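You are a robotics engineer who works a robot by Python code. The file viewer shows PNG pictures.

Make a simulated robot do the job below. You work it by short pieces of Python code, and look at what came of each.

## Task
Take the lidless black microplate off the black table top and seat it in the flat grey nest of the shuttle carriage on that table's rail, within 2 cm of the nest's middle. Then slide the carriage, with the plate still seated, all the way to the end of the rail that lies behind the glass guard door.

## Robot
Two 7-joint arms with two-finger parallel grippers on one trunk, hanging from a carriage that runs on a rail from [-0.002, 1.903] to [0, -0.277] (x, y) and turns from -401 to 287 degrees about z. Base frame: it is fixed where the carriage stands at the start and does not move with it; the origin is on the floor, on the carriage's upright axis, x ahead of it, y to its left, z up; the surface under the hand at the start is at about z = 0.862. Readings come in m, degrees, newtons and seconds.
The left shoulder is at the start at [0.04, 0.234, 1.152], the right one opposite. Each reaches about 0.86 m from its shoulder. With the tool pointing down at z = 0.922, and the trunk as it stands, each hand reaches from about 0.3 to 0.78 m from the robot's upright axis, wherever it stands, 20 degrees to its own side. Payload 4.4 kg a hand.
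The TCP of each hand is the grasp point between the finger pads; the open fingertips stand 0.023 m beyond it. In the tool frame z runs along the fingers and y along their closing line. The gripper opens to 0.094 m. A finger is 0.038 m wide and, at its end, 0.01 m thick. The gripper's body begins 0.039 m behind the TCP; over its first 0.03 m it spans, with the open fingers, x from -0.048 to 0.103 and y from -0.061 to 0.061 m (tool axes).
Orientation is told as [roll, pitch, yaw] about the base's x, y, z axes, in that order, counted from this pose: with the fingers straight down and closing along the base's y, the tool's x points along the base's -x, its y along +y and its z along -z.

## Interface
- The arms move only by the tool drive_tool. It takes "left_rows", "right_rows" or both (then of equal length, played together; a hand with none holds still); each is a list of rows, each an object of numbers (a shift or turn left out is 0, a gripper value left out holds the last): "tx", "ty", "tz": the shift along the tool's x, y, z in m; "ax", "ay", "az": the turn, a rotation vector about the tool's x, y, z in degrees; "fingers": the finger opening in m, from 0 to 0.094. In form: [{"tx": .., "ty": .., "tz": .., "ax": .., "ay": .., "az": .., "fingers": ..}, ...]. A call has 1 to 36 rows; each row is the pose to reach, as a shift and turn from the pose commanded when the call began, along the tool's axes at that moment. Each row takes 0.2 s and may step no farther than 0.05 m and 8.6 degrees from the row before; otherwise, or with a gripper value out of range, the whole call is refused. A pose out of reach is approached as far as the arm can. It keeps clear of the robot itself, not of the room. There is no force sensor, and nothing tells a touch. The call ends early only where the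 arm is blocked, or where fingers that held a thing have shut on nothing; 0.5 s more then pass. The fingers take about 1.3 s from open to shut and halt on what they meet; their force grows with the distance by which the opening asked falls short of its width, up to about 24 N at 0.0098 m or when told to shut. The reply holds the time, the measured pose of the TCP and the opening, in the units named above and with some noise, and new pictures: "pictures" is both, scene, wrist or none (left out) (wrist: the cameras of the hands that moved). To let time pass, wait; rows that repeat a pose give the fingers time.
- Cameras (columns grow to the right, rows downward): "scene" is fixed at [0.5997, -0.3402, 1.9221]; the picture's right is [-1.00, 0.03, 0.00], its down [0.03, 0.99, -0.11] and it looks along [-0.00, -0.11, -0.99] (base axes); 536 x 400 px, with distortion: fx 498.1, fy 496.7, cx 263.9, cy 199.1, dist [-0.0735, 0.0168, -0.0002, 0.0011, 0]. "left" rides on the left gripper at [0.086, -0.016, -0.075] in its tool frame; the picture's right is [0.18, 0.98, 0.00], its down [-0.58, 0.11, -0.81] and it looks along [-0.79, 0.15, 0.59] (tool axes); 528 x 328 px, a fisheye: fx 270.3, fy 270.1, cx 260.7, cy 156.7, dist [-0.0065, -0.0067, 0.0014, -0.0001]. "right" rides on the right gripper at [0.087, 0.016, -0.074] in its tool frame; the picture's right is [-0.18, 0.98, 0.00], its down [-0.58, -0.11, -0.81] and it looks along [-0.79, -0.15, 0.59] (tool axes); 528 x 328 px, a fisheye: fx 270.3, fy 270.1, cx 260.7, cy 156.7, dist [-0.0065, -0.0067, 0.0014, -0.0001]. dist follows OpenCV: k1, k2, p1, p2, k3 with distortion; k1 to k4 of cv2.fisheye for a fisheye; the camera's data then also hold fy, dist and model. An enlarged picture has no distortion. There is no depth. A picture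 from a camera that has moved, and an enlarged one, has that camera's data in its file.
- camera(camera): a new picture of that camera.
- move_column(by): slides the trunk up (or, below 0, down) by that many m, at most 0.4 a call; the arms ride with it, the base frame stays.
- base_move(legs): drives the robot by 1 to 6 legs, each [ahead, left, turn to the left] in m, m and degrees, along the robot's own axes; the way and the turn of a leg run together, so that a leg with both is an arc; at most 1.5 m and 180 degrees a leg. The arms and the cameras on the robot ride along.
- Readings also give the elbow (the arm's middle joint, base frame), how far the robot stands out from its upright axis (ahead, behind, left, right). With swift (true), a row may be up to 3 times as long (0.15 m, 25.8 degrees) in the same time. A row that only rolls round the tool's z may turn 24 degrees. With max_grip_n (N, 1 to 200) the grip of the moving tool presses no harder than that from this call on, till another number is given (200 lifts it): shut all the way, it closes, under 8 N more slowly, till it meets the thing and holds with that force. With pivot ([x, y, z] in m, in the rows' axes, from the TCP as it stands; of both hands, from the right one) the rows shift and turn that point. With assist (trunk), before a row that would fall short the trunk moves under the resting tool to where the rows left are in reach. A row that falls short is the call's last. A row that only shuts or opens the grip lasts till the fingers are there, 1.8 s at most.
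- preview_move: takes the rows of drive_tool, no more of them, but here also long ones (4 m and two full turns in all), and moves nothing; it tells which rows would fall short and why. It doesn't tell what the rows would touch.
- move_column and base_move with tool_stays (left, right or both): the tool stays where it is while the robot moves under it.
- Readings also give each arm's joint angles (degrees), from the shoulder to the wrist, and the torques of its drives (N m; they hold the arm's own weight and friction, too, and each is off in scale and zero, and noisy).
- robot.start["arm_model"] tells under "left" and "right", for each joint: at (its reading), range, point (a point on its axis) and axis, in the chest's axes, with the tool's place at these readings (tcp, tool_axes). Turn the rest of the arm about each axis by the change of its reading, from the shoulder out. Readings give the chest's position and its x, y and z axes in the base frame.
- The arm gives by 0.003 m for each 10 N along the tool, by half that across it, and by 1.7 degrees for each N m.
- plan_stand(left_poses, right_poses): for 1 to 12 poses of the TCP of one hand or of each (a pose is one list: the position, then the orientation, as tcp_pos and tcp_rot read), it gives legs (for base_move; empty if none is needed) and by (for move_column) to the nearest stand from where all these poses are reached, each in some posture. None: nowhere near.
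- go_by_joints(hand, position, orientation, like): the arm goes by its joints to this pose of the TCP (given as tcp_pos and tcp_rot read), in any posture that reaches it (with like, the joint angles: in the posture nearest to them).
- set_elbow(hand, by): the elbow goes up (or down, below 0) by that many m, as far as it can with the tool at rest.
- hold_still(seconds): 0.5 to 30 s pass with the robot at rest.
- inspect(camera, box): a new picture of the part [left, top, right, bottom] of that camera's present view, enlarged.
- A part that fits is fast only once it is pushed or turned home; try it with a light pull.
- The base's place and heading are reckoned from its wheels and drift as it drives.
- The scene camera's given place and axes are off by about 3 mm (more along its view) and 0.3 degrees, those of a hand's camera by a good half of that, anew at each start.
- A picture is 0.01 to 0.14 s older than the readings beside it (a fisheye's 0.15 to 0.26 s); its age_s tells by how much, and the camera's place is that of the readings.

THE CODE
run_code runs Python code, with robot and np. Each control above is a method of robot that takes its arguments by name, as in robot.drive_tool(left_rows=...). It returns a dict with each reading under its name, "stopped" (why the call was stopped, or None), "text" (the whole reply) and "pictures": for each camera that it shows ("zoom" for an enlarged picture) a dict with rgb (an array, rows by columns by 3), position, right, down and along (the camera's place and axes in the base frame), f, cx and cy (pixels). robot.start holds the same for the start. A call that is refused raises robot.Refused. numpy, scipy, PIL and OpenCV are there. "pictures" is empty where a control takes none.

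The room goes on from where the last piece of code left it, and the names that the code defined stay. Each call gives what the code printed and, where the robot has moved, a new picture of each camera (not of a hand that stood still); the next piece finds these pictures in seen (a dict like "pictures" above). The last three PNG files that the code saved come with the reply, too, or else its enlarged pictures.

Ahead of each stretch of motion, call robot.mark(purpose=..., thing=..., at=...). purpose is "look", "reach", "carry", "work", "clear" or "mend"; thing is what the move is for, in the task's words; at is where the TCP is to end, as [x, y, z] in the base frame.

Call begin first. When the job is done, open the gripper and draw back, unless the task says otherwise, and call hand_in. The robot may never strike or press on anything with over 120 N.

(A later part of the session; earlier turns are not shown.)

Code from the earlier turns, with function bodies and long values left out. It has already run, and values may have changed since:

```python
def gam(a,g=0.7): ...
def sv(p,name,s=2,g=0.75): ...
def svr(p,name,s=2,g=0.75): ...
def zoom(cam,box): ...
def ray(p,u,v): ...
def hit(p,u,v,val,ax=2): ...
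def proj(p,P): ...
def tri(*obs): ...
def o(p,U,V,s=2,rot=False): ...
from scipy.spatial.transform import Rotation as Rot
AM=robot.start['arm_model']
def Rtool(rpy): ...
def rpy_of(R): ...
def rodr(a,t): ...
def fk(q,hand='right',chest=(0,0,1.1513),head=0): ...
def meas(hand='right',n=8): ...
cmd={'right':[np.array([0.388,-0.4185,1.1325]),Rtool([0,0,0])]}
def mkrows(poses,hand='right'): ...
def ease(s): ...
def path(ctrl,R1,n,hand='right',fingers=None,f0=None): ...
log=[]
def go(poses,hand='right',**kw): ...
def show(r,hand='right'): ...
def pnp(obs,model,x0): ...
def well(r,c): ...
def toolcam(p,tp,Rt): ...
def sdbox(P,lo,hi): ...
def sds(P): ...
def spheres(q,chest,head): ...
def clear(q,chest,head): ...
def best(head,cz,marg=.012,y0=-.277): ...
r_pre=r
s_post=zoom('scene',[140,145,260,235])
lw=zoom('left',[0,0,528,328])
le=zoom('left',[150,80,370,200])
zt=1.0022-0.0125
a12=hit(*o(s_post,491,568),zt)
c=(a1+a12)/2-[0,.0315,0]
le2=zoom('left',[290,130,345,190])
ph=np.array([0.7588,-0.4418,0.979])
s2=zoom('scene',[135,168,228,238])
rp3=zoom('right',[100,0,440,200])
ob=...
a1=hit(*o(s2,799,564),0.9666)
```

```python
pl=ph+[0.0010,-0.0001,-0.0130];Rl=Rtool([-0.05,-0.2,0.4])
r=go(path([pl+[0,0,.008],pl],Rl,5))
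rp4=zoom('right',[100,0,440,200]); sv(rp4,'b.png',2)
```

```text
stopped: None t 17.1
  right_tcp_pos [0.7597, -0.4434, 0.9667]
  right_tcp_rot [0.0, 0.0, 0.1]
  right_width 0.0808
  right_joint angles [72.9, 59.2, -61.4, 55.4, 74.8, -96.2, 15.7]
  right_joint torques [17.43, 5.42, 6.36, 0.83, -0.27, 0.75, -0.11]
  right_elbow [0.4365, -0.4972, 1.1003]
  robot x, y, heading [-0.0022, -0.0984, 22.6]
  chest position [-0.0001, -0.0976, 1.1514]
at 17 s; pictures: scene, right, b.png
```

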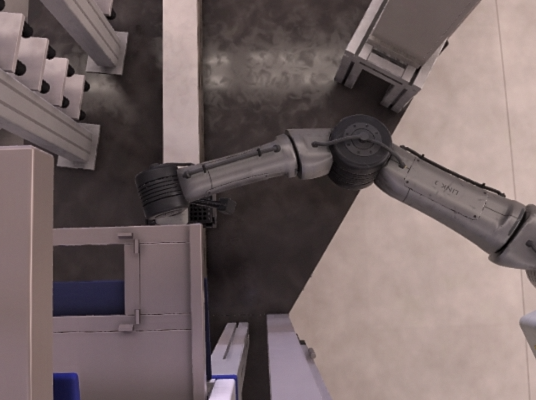

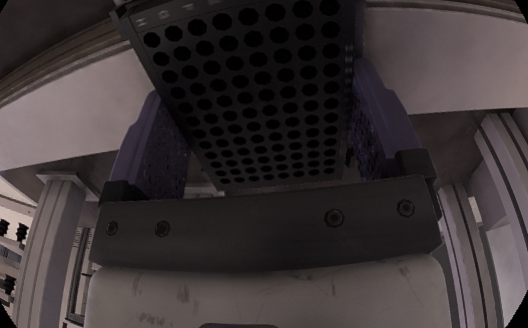

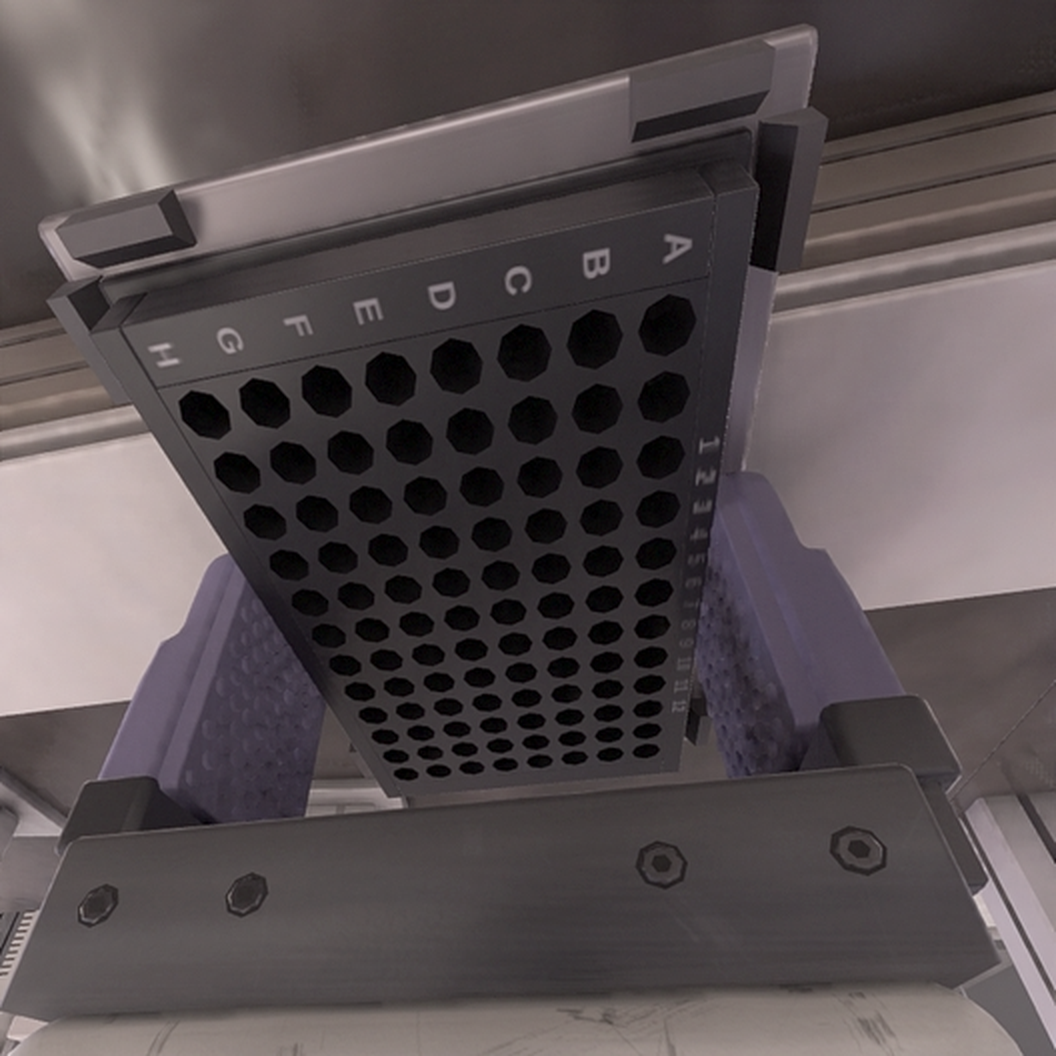

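```python
def jac(q,ch,head,hand='right'):
    t,R,P=fk(q,hand,ch,head);J=np.zeros((6,7))
    for i in range(7):
        q2=np.array(q,float);q2[i]+=.01;t2,R2,_=fk(q2,hand,ch,head)
        J[:3,i]=(t2-t)/np.radians(.01);J[3:,i]=Rot.from_matrix(R2@R.T).as_rotvec()/np.radians(.01)
    return t,R,J
def ik(q,p,Rg,ch,head,hand='right'):
    q=np.array(q,float);rg=np.array(AM[hand]['range'])
    for _ in range(60):
        t,R,J=jac(q,ch,head,hand);e=np.r_[p-t,Rot.from_matrix(Rg@R.T).as_rotvec()]
        if np.linalg.norm(e)<1e-4:break
        dq=np.degrees(J.T@np.linalg.solve(J@J.T+1e-5*np.eye(6),e));dq*=min(1,3/np.abs(dq).max());q=np.clip(q+dq,rg[:,0],rg[:,1])
    return q,np.linalg.norm(e)
q=robot.start['right_joint angles']
for s in np.linspace(0,1,12): q,e=ik(q,(1-s)*np.array([.388,-.4185,1.1325])+s*np.array([.6282,-.5241,.9236]),Rtool([0,0,-2*s]),(0,0,1.1513),0)
print(q.round(1),log[0]['right_joint angles'])
q=r_pre['right_joint angles']
for y,h in [(y,0) for y in np.linspace(0,-.0975,5)]+[(-.0975,h) for h in np.linspace(0,22.6,8)]: q,e=ik(q,np.array([.674,-.4563,1.0022]),Rtool([0,0,0]),(0,y,1.1513),h)
print(q.round(1),'[69.2, 75.0, -60.9, 82.1, 83.4, -98.0, 28.0]')
def pushpose(x,y,cz,al,phi=0,yaw=0):
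    R=rodr([0,0,1],np.radians(yaw))@Rtool([90-al,0,0])@rodr([0,0,1],np.radians(phi))
    return (np.array([x,y,cz])-0.023*R[:,2],R,None)
def rep(q,ch,head,e,tag=''):
    c=clear(q,ch,head);c={k:v.min() for k,v in c.items() if k not in('rail','table')};ks=sorted(c,key=c.get)[:3]
    print(tag,q.round(0),'e%.3f'%e,'elb',fk(q,'right',ch,head)[2][3].round(3),[(k,round(float(c[k]),3)) for k in ks])
for PH,AL,X in ((0,40,.80),(90,25,.785)):
    q=np.array(r['right_joint angles']);ch=(0,-.0975,1.1513);hd=22.6
    for s in np.linspace(0,1,7):
        p,R,_=pushpose(.765+s*(X-.765),-.505+.2*s,.932+.007*s,90-50*s);q,e=ik(q,p,R,ch,hd);rep(q,ch,hd,e,'p1')
    for s in np.linspace(0,1,4)[1:]:
        p,R,_=pushpose(X,-.305+.05*s,.939+.009*s*PH/90,40+(AL-40)*s,PH*s);q,e=ik(q,p,R,ch,hd);rep(q,ch,hd,e,'sp')
    print(R[:,0])
    for y,h in [(-.0975,h) for h in np.linspace(22.6,68,4)]+[(y,68) for y in np.linspace(-.0975,-.277,4)]:
        ch=(0,y,1.1513);hd=h;q,e=ik(q,p,R,ch,hd);rep(q,ch,hd,e,'bs')
    for y in np.arange(-.22,.08,.03):
        p,R,_=pushpose(X,y,.939+.009*PH/90,AL,PH);q,e=ik(q,p,R,ch,hd);rep(q,ch,hd,e,'y%.2f'%y)
```

```text
[ 72.8  48.2 -65.2  51.   73.8 -91.8   2.1] [73.7, 48.3, -67.3, 50.9, 75.0, -91.0, 2.3]
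[ 69.4  75.1 -61.2  82.2  83.6 -98.   27.9] [69.2, 75.0, -60.9, 82.1, 83.4, -98.0, 28.0]
p1 [ 73.  60. -62.  45.  74. -94.   5.] e0.000 elb [ 0.438 -0.504  1.105] [('tower', 0.12), ('frame', 0.14), ('box', 0.147)]
p1 [ 73.  58. -59.  43.  80. -94.   5.] e0.000 elb [ 0.444 -0.494  1.101] [('tower', 0.114), ('frame', 0.15), ('box', 0.159)]
p1 [ 72.  55. -55.  40.  85. -93.   5.] e0.000 elb [ 0.45  -0.482  1.096] [('tower', 0.108), ('frame', 0.16), ('box', 0.172)]
p1 [ 71.  53. -52.  38.  90. -93.   4.] e0.000 elb [ 0.456 -0.47   1.091] [('tower', 0.103), ('frame', 0.172), ('box', 0.186)]
p1 [ 70.  50. -49.  35.  95. -92.   3.] e0.000 elb [ 0.462 -0.455  1.084] [('tower', 0.097), ('post2', 0.183), ('frame', 0.185)]
p1 [ 70.  47. -46.  31. 100. -92.   2.] e0.000 elb [ 0.468 -0.438  1.078] [('tower', 0.091), ('post2', 0.154), ('post1', 0.171)]
p1 [ 69.  44. -43.  27. 104. -91.   0.] e0.000 elb [ 0.475 -0.417  1.073] [('tower', 0.086), ('post2', 0.122), ('post1', 0.149)]
sp [ 68.  44. -42.  30. 105. -89.   3.] e0.000 elb [ 0.473 -0.417  1.067] [('tower', 0.088), ('post2', 0.108), ('post1', 0.137)]
sp [ 67.  43. -42.  33. 105. -88.   5.] e0.000 elb [ 0.473 -0.415  1.063] [('tower', 0.088), ('post2', 0.094), ('post1', 0.123)]
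sp [ 67.  42. -42.  35. 104. -87.   7.] e0.000 elb [ 0.473 -0.411  1.059] [('post2', 0.081), ('tower', 0.088), ('post1', 0.107)]
[-1.  0.  0.]
bs [ 67.  42. -42.  35. 104. -87.   7.] e0.000 elb [ 0.473 -0.411  1.059] [('post2', 0.081), ('tower', 0.088), ('post1', 0.107)]
bs [ 42.  70. -32.  56. 120. -79.  12.] e0.000 elb [ 0.479 -0.46   1.06 ] [('post2', 0.081), ('tower', 0.088), ('post1', 0.107)]
bs [ 45.  99. -75.  65. 164. -64. -10.] e0.035 elb [ 0.5   -0.446  1.179] [('post2', 0.084), ('tower', 0.088), ('post1', 0.109)]
bs [  77.  118. -108.   64.  164.  -69.  -13.] e0.000 elb [ 0.496 -0.415  1.176] [('post2', 0.081), ('tower', 0.088), ('post1', 0.107)]
bs [  77.  118. -108.   64.  164.  -69.  -13.] e0.000 elb [ 0.496 -0.415  1.176] [('post2', 0.081), ('tower', 0.088), ('post1', 0.107)]
bs [  74.  116. -104.   71.  163.  -61.   -8.] e0.000 elb [ 0.505 -0.465  1.181] [('post2', 0.081), ('tower', 0.088), ('post1', 0.107)]
bs [  72.  113. -100.   76.  161.  -54.   -3.] e0.000 elb [ 0.519 -0.508  1.183] [('post2', 0.081), ('tower', 0.088), ('post1', 0.107)]
bs [ 70. 109. -96.  79. 158. -49.   3.] e0.000 elb [ 0.536 -0.546  1.181] [('post2', 0.081), ('tower', 0.088), ('post1', 0.107)]
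y-0.22 [ 68. 106. -93.  80. 156. -46.   7.] e0.000 elb [ 0.547 -0.531  1.177] [('post2', 0.06), ('post1', 0.073), ('tower', 0.093)]
y-0.19 [ 67. 104. -91.  81. 154. -44.  10.] e0.000 elb [ 0.556 -0.517  1.173] [('post1', 0.046), ('post2', 0.051), ('doorpost', 0.102)]
y-0.16 [ 66. 101. -88.  80. 151. -42.  14.] e0.000 elb [ 0.565 -0.501  1.168] [('post1', 0.022), ('post2', 0.04), ('doorpost', 0.095)]
y-0.13 [ 66.  98. -86.  80. 147. -41.  18.] e0.000 elb [ 0.574 -0.484  1.161] [('post1', 0.011), ('post2', 0.022), ('doorpost', 0.094)]
y-0.10 [ 66.  94. -84.  79. 144. -40.  23.] e0.000 elb [ 0.582 -0.466  1.154] [('post1', 0.011), ('post2', 0.018), ('doorpost', 0.094)]
y-0.07 [ 66.  91. -82.  77. 140. -40.  27.] e0.000 elb [ 0.589 -0.446  1.145] [('post1', 0.014), ('post2', 0.018), ('doorpost', 0.098)]
y-0.04 [ 67.  87. -81.  75. 136. -40.  31.] e0.000 elb [ 0.595 -0.424  1.137] [('post2', 0.021), ('post1', 0.034), ('doorpost', 0.099)]
y-0.01 [ 68.  83. -81.  73. 132. -40.  34.] e0.000 elb [ 0.6   -0.401  1.129] [('post2', 0.021), ('post1', 0.034), ('doorpost', 0.081)]
y0.02 [ 70.  79. -81.  70. 129. -40.  36.] e0.000 elb [ 0.604 -0.376  1.122] [('post1', 0.015), ('post2', 0.026), ('doorpost', 0.061)]
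y0.05 [ 71.  75. -81.  66. 127. -41.  38.] e0.000 elb [ 0.606 -0.348  1.115] [('post1', 0.001), ('post2', 0.041), ('doorpost', 0.043)]
p1 [ 73.  60. -62.  45.  74. -94.   5.] e0.000 elb [ 0.438 -0.504  1.105] [('tower', 0.12), ('frame', 0.14), ('box', 0.147)]
p1 [ 72.  58. -58.  44.  80. -94.   6.] e0.000 elb [ 0.442 -0.497  1.1  ] [('tower', 0.117), ('frame', 0.145), ('box', 0.155)]
p1 [ 71.  57. -55.  43.  86. -93.   6.] e0.000 elb [ 0.445 -0.49   1.094] [('tower', 0.113), ('frame', 0.151), ('box', 0.162)]
p1 [ 69.  55. -52.  42.  92. -92.   7.] e0.000 elb [ 0.448 -0.482  1.087] [('tower', 0.11), ('frame', 0.156), ('box', 0.171)]
p1 [ 68.  53. -49.  41.  97. -91.   7.] e0.000 elb [ 0.452 -0.473  1.078] [('tower', 0.107), ('frame', 0.163), ('box', 0.181)]
p1 [ 66.  51. -45.  40. 102. -90.   6.] e0.000 elb [ 0.455 -0.462  1.068] [('tower', 0.103), ('post2', 0.159), ('post1', 0.164)]
p1 [ 64.  48. -42.  39. 107. -88.   6.] e0.000 elb [ 0.458 -0.449  1.056] [('tower', 0.101), ('post2', 0.13), ('post1', 0.139)]
sp [ 63.  48. -41.  39. 112. -87.  35.] e0.000 elb [ 0.458 -0.445  1.051] [('tower', 0.103), ('post2', 0.12), ('post1', 0.123)]
sp [ 62.  47. -41.  39. 117. -86.  65.] e0.000 elb [ 0.458 -0.441  1.045] [('tower', 0.103), ('post2', 0.111), ('post1', 0.117)]
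sp [ 61.  46. -41.  39. 122. -84.  93.] e0.000 elb [ 0.459 -0.436  1.04 ] [('post2', 0.098), ('tower', 0.103), ('post1', 0.112)]
[-0.      0.4226  0.9063]
bs [ 61.  46. -41.  39. 122. -84.  93.] e0.000 elb [ 0.459 -0.436  1.04 ] [('post2', 0.098), ('tower', 0.103), ('post1', 0.112)]
bs [ 33.  72. -29.  58. 140. -75.  93.] e0.000 elb [ 0.464 -0.479  1.057] [('post2', 0.098), ('tower', 0.103), ('post1', 0.112)]
bs [ 32. 100. -74.  60. 164. -73.  64.] e0.497 elb [ 0.503 -0.442  1.185] [('tower', 0.094), ('post2', 0.13), ('post1', 0.132)]
bs [  95.  123. -113.   63.  164.  -75.   77.] e0.000 elb [ 0.473 -0.435  1.123] [('post2', 0.098), ('tower', 0.103), ('post1', 0.112)]
bs [  95.  123. -113.   63.  164.  -75.   77.] e0.000 elb [ 0.473 -0.435  1.123] [('post2', 0.098), ('tower', 0.103), ('post1', 0.112)]
bs [  95.  121. -112.   71.  164.  -67.   80.] e0.000 elb [ 0.481 -0.489  1.126] [('post2', 0.098), ('tower', 0.103), ('post1', 0.112)]
bs [  94.  118. -112.   77.  164.  -58.   83.] e0.000 elb [ 0.495 -0.535  1.128] [('post2', 0.098), ('tower', 0.103), ('post1', 0.112)]
bs [  95.  114. -113.   81.  164.  -51.   86.] e0.000 elb [ 0.515 -0.575  1.129] [('post2', 0.098), ('tower', 0.103), ('post1', 0.112)]
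y-0.22 [  95.  111. -113.   82.  164.  -47.   87.] e0.000 elb [ 0.527 -0.56   1.13 ] [('post2', 0.082), ('post1', 0.094), ('tower', 0.104)]
y-0.19 [  95.  108. -114.   83.  164.  -44.   88.] e0.000 elb [ 0.538 -0.545  1.131] [('post2', 0.06), ('post1', 0.071), ('tower', 0.109)]
y-0.16 [  96.  105. -115.   83.  164.  -41.   90.] e0.000 elb [ 0.549 -0.529  1.131] [('post2', 0.04), ('post1', 0.054), ('tower', 0.119)]
y-0.13 [  98.  102. -116.   83.  164.  -38.   91.] e0.000 elb [ 0.56  -0.511  1.131] [('post2', 0.03), ('post1', 0.046), ('doorpost', 0.129)]
y-0.10 [ 101.   98. -120.   82.  164.  -36.   92.] e0.000 elb [ 0.57  -0.491  1.13 ] [('post2', 0.03), ('post1', 0.046), ('doorpost', 0.129)]
y-0.07 [ 110.   95. -128.   81.  164.  -34.   93.] e0.002 elb [ 0.58 -0.47  1.13] [('post2', 0.03), ('post1', 0.046), ('doorpost', 0.126)]
y-0.04 [ 113.   91. -134.   79.  164.  -31.   91.] e0.092 elb [ 0.589 -0.444  1.139] [('post2', 0.03), ('post1', 0.047), ('doorpost', 0.109)]
y-0.01 [  92.   87. -114.   77.  164.  -30.   91.] e0.130 elb [ 0.597 -0.419  1.141] [('post2', 0.035), ('post1', 0.04), ('doorpost', 0.092)]
y0.02 [ 72.  83. -91.  75. 164. -29.  97.] e0.006 elb [ 0.601 -0.398  1.128] [('post1', 0.024), ('post2', 0.036), ('doorpost', 0.075)]
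y0.05 [ 74.  79. -91.  72. 162. -29. 100.] e0.000 elb [ 0.604 -0.373  1.122] [('post1', 0.007), ('post2', 0.042), ('doorpost', 0.056)]
at 17 s; pictures: none, as the robot has not moved
```

```python
robot.mark(purpose='clear',thing='microplate seated in the nest',at=[0.76,-0.443,0.99])
up=pl+[0,0,0.024]
r=go([(pl,Rl,0.094)]+path([up],Rl,3))
s3=zoom('scene',[135,168,228,238]); sv(s3,'a.png',2)
rp5=zoom('right',[100,0,440,200]); sv(rp5,'b.png',2)
```

```text
stopped: None t 18.7
  right_tcp_pos [0.7604, -0.4426, 0.9897]
  right_tcp_rot [-0.1, 0.0, 0.6]
  right_width 0.0938
  right_joint angles [75.1, 59.2, -60.9, 55.5, 74.3, -98.9, 15.1]
  right_joint torques [18.84, 4.53, 6.73, 0.53, -0.14, 0.06, -0.13]
  right_elbow [0.4407, -0.4995, 1.1112]
  robot x, y, heading [-0.0022, -0.0984, 22.6]
  chest position [0.0004, -0.0975, 1.1513]
at 19 s; pictures: scene, right, a.png, b.png
```

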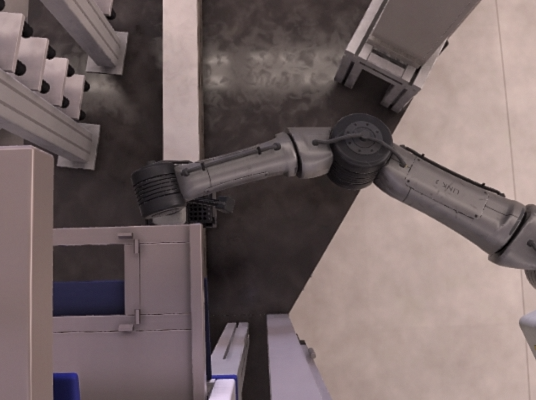

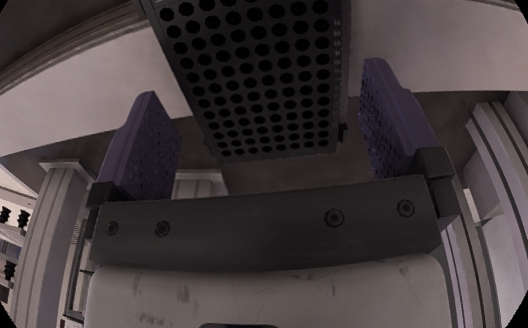

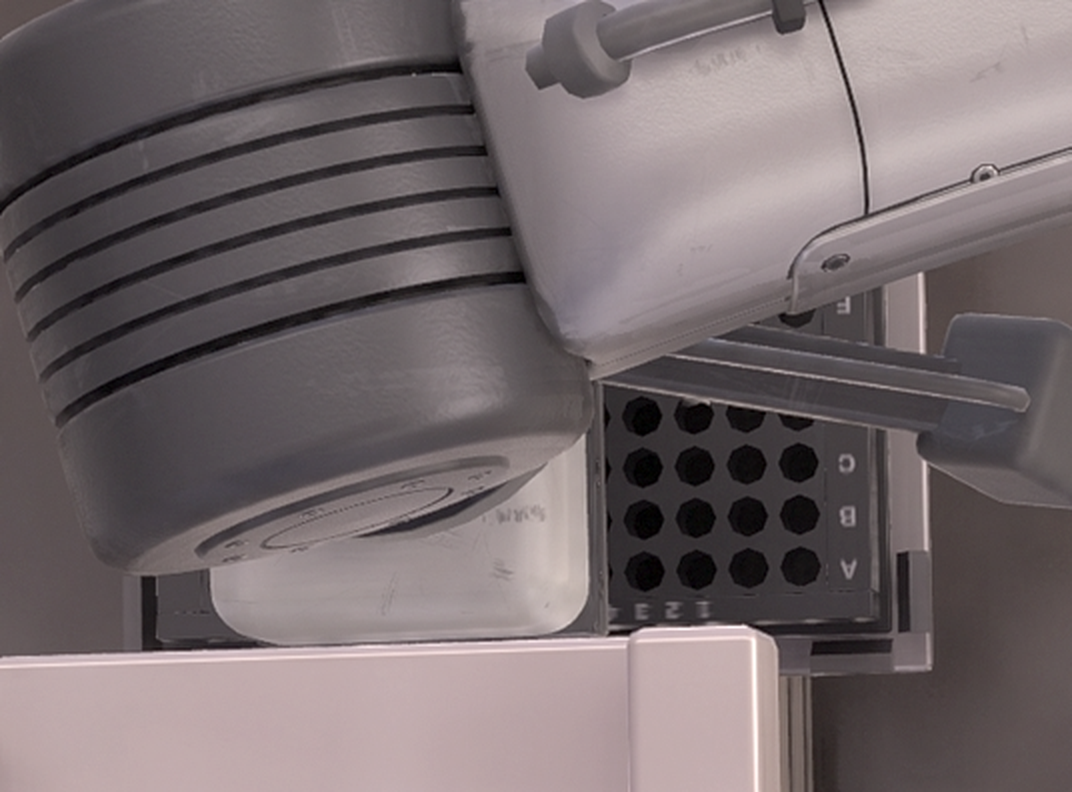

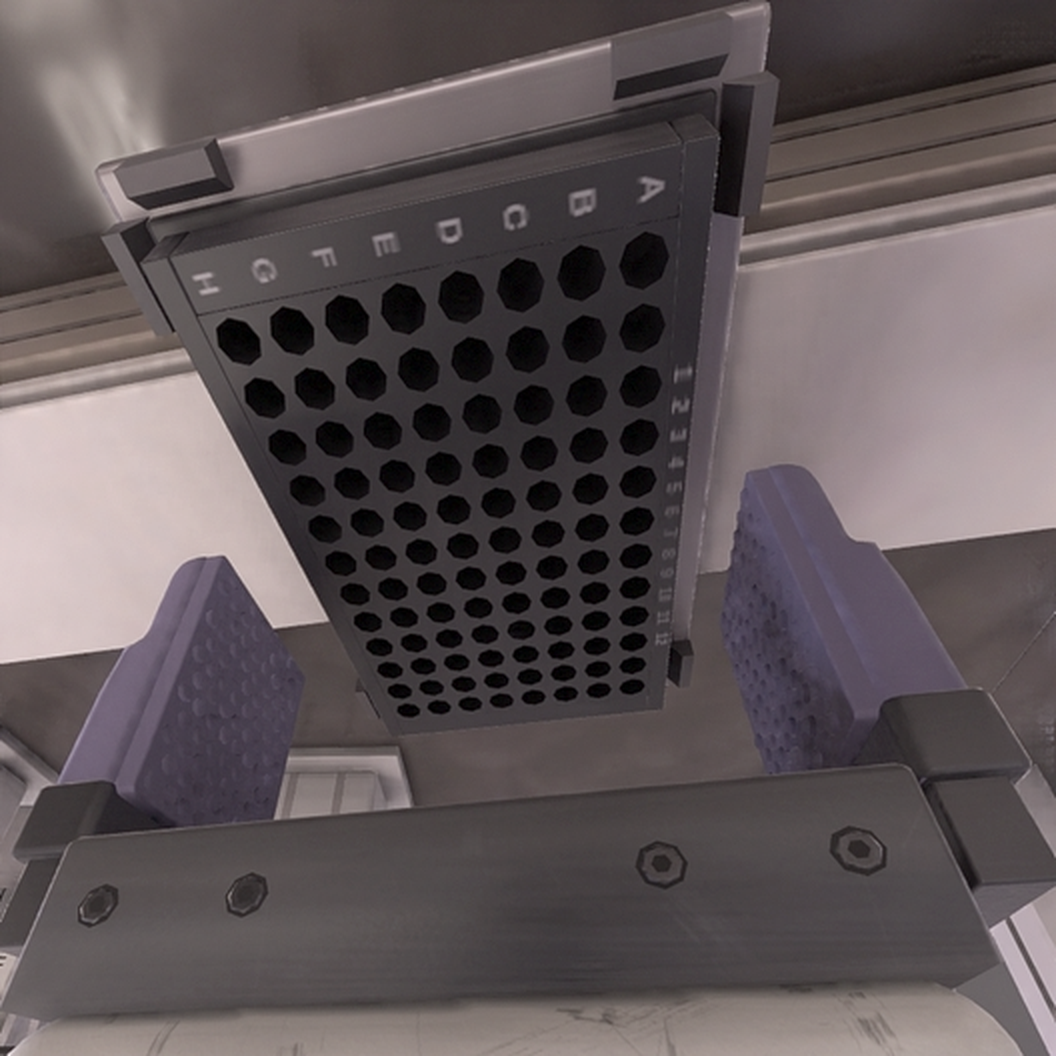

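```python
robot.mark(purpose='reach',thing='shuttle carriage',at=[0.762,-0.513,0.956])
Rv=Rtool([0,0,0])
ys=[-0.445,-0.452,-0.462,-0.474,-0.487,-0.498,-0.507,-0.512,-0.514,-0.514,-0.513]
zs=[.99,.99,.99,.99,.99,.989,.987,.982,.972,.961,.956]
ps=[(np.array([0.760+0.002*i/10,y,z]),Rv,0.0) for i,(y,z) in enumerate(zip(ys,zs))]
r=go(ps)
rp6=zoom('right',[190,20,420,190]); sv(rp6,'a.png',2)
rw6=zoom('right',[0,0,528,328]); svr(rw6,'b.png',2.2)
```

```text
stopped: None t 21.6
  right_tcp_pos [0.7623, -0.5159, 0.9759]
  right_tcp_rot [2.3, 0.1, 0.1]
  right_width 0.023
  right_joint angles [74.0, 60.7, -58.6, 44.5, 74.6, -96.4, 3.4]
  right_joint torques [-3.41, -2.57, -3.73, -2.61, -1.69, 3.68, -0.17]
  right_elbow [0.4358, -0.5093, 1.1091]
  robot x, y, heading [-0.0022, -0.0984, 22.6]
  chest position [0.0005, -0.0976, 1.1511]
at 22 s; pictures: scene, right, a.png, b.png
```

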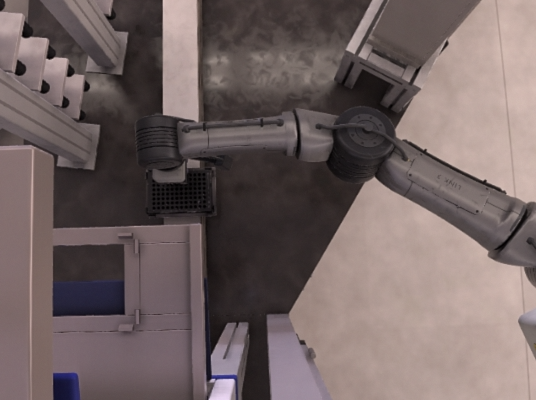

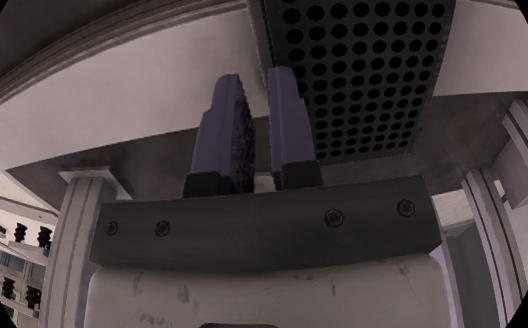

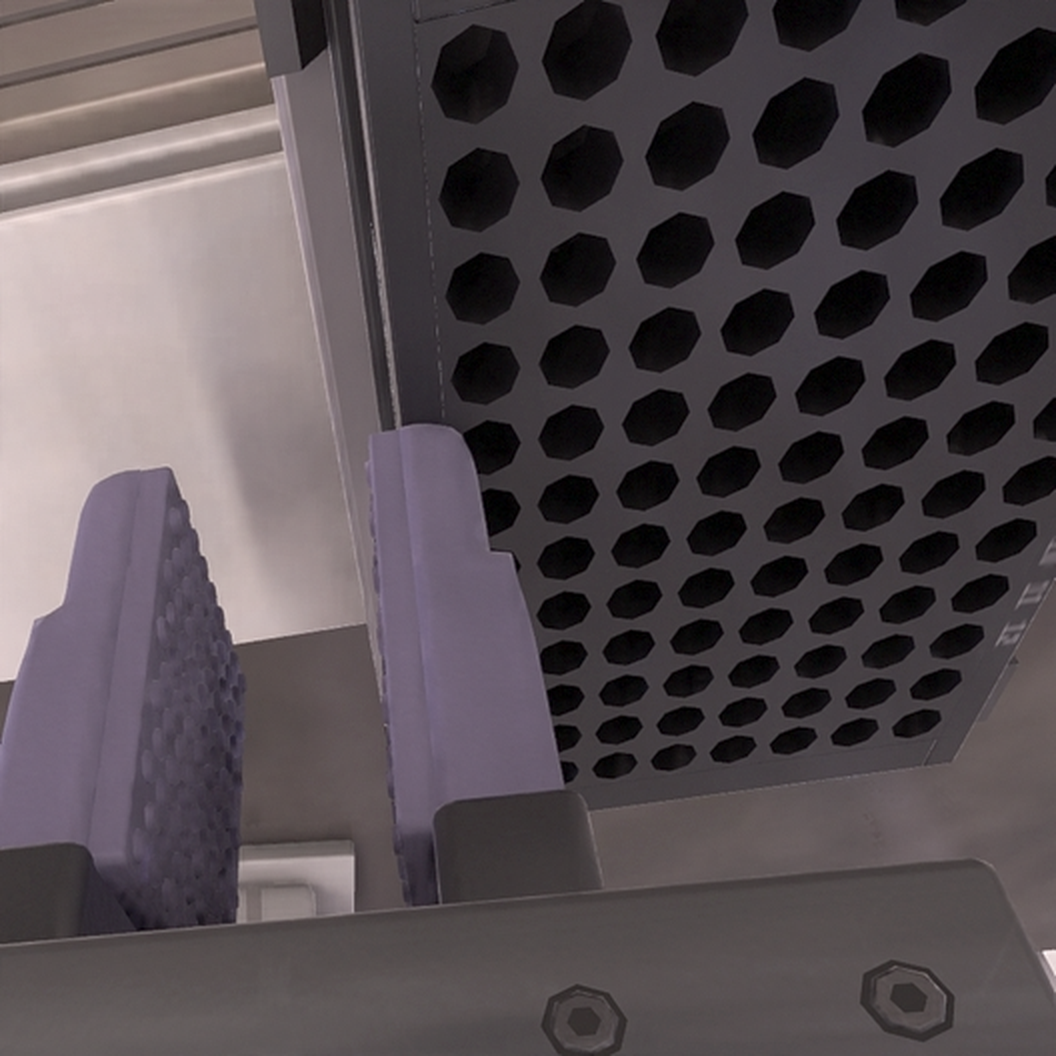

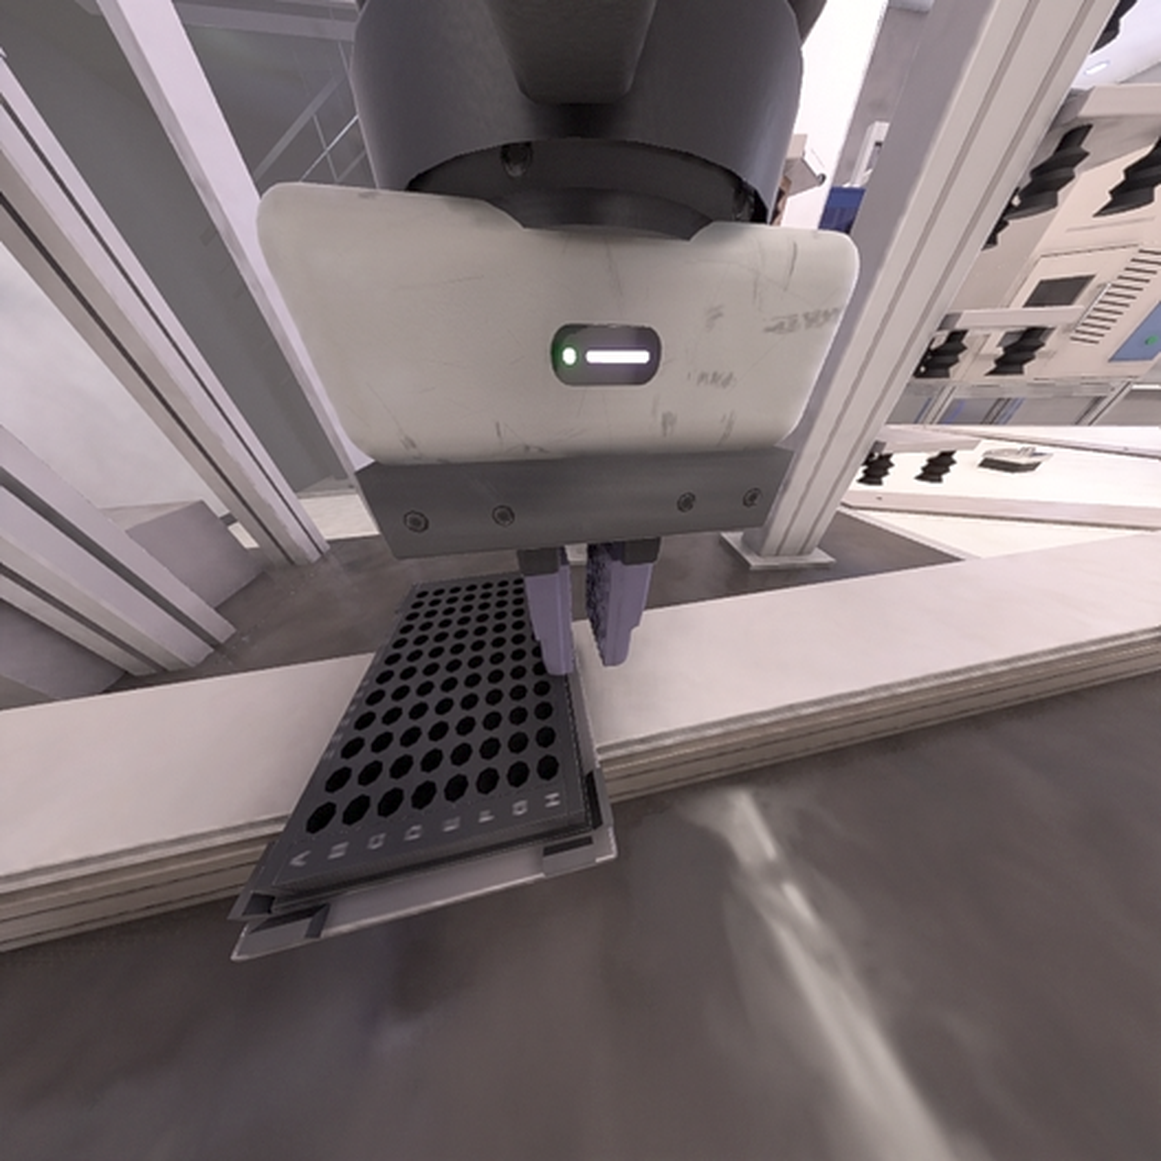

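```python
s4=zoom('scene',[135,160,228,230]); sv(s4,'a.png',2)
print(hit(*o(rw6,617,857,2.2,True),0.941),hit(*o(rw6,232,961,2.2,True),0.941))
robot.mark(purpose='mend',thing='lift the finger off the microplate, go behind the shuttle carriage',at=[0.762,-0.540,0.982])
ps=[(np.array([0.762,y,z]),Rv,0.0) for y,z in [(-.514,.970),(-.516,.984),(-.521,.987),(-.531,.986),(-.538,.984),(-.540,.982)]]
r=go(ps,max_grip_n=200)
s5=zoom('scene',[135,160,228,230]); sv(s5,'b.png',2)
rp6=zoom('right',[150,0,480,190]); sv(rp6,'c.png',2)
```

```text
[ 0.6875 -0.5119  0.941 ] [ 0.6877 -0.4165  0.941 ]
stopped: None t 23.7
  right_tcp_pos [0.761, -0.5385, 0.9826]
  right_tcp_rot [-0.2, 0.2, 0.1]
  right_width 0.0001
  right_joint angles [77.8, 60.4, -62.5, 39.6, 73.0, -96.1, -0.7]
  right_joint torques [17.36, 4.4, 5.18, 1.05, -0.19, 0.17, -0.04]
  right_elbow [0.4381, -0.5087, 1.1205]
  robot x, y, heading [-0.0022, -0.0984, 22.6]
  chest position [0.0003, -0.0964, 1.1502]
at 24 s; pictures: scene, right, a.png, b.png, c.png
```

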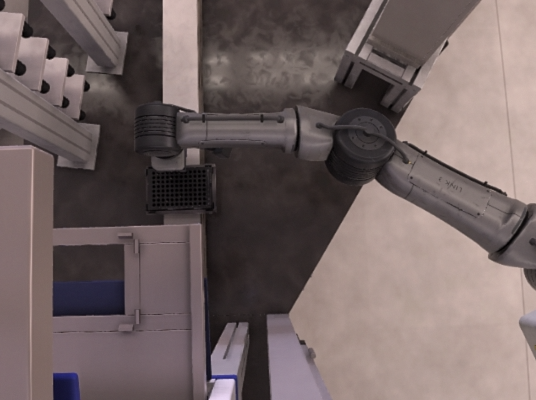

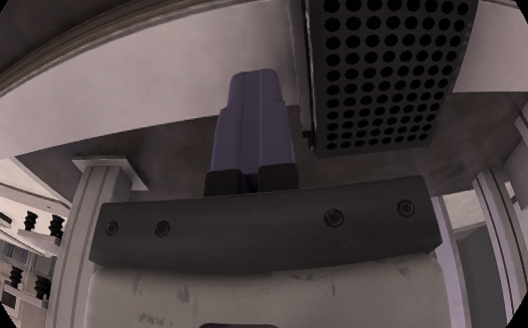

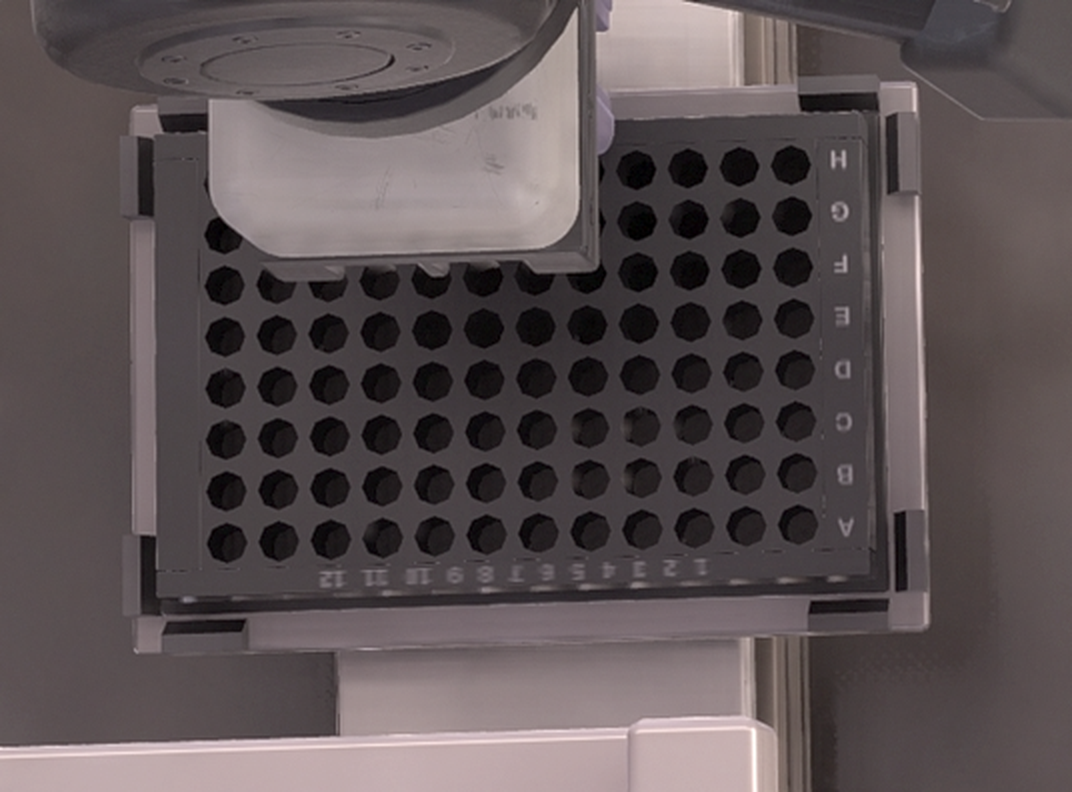

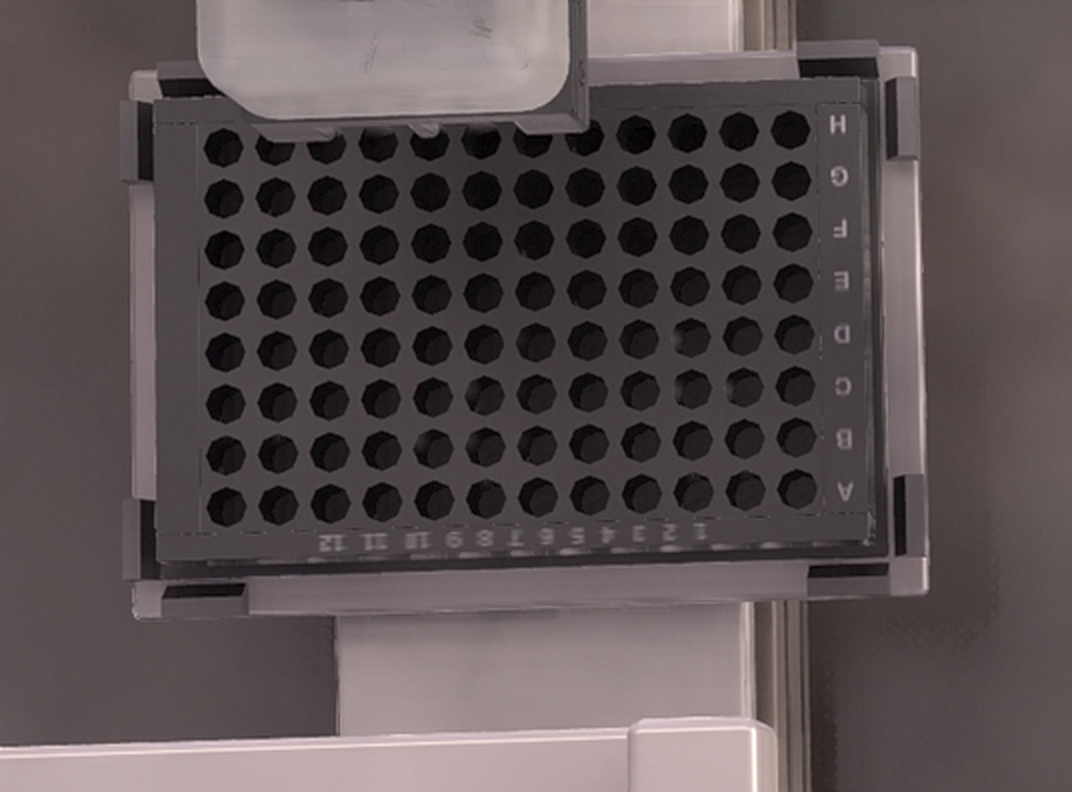

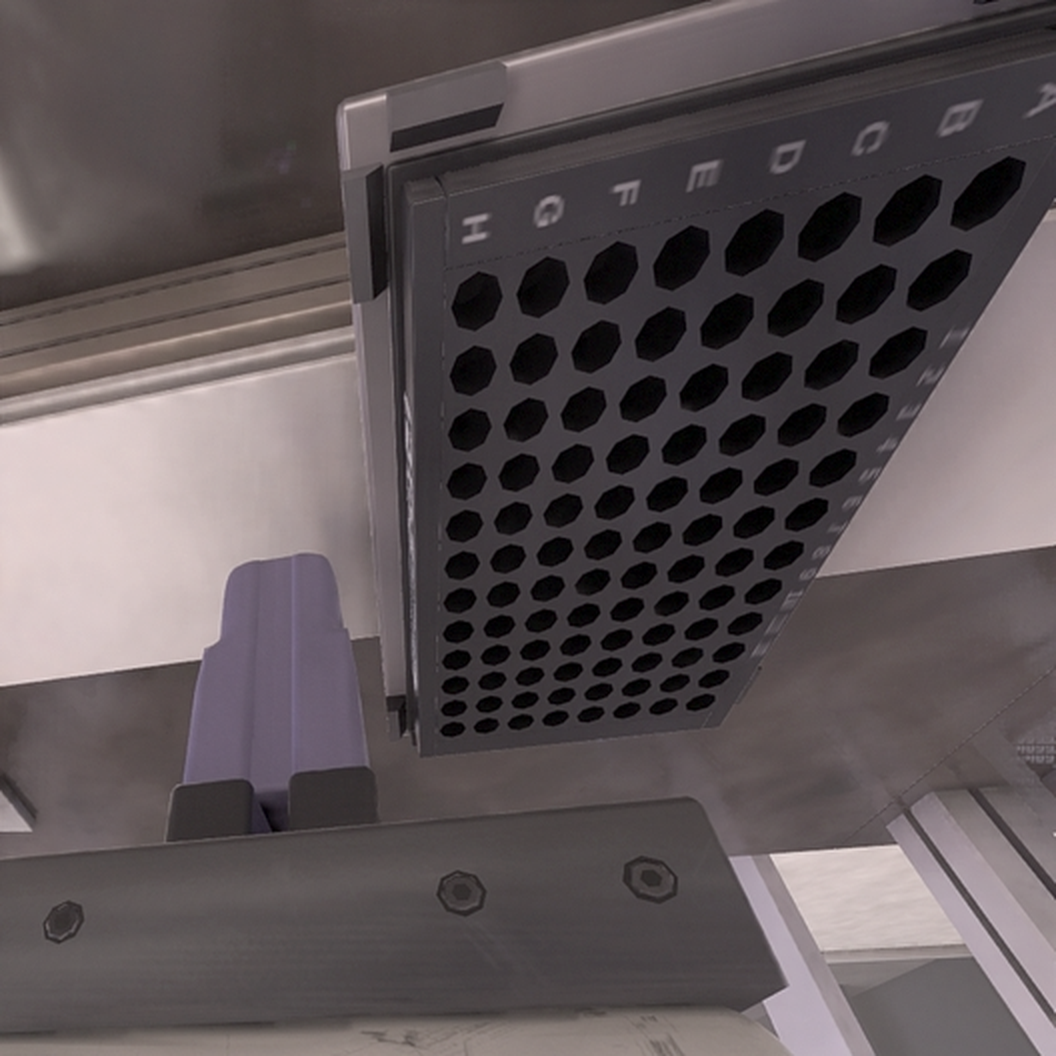

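```python
print('rear edge',hit(*o(s5,915,47),0.9395),hit(*o(rp6,337,103),0.941))
robot.mark(purpose='work',thing='shuttle carriage, slide along the rail toward the end behind the glass guard door',at=[0.78,-0.293,0.954])
ps=[pushpose(.762,-.540,.952,90),pushpose(.762,-.540,.940,90),pushpose(.762,-.538,.9325,90)]
for y in (-.533,-.526,-.513,-.493,-.466,-.433,-.395,-.355,-.315,-.275):
    s=max(0,(y+.526)/.251);al=90-50*s
    ps.append(pushpose(.762+.018*s,y,.9318+.0095*np.cos(np.radians(al)),al))
print(robot.preview_move(right_rows=mkrows(ps))['text'])
r=go(ps)
rw7=zoom('right',[0,0,528,328]); svr(rw7,'a.png',2.2)
rp7=zoom('right',[150,0,400,190]); sv(rp7,'b.png',2)
lw7=zoom('left',[0,0,528,328]); svr(lw7,'c.png',2.2)
```

```text
rear edge [ 0.6922 -0.5206  0.9395] [ 0.6877 -0.5202  0.941 ]
every row is in reach
stopped: None t 26.7
  right_tcp_pos [0.7794, -0.2946, 0.9532]
  right_tcp_rot [50.1, 0.2, 0.1]
  right_width 0.0001
  right_joint angles [61.9, 48.4, -41.5, 45.1, 107.6, -85.6, 10.2]
  right_joint torques [20.4, 7.07, 5.1, 2.79, 0.58, 0.3, -0.02]
  right_elbow [0.4551, -0.4492, 1.047]
  robot x, y, heading [-0.0022, -0.0983, 22.6]
  chest position [0.0004, -0.0969, 1.1516]
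at 27 s; pictures: scene, right, a.png, b.png, c.png
```

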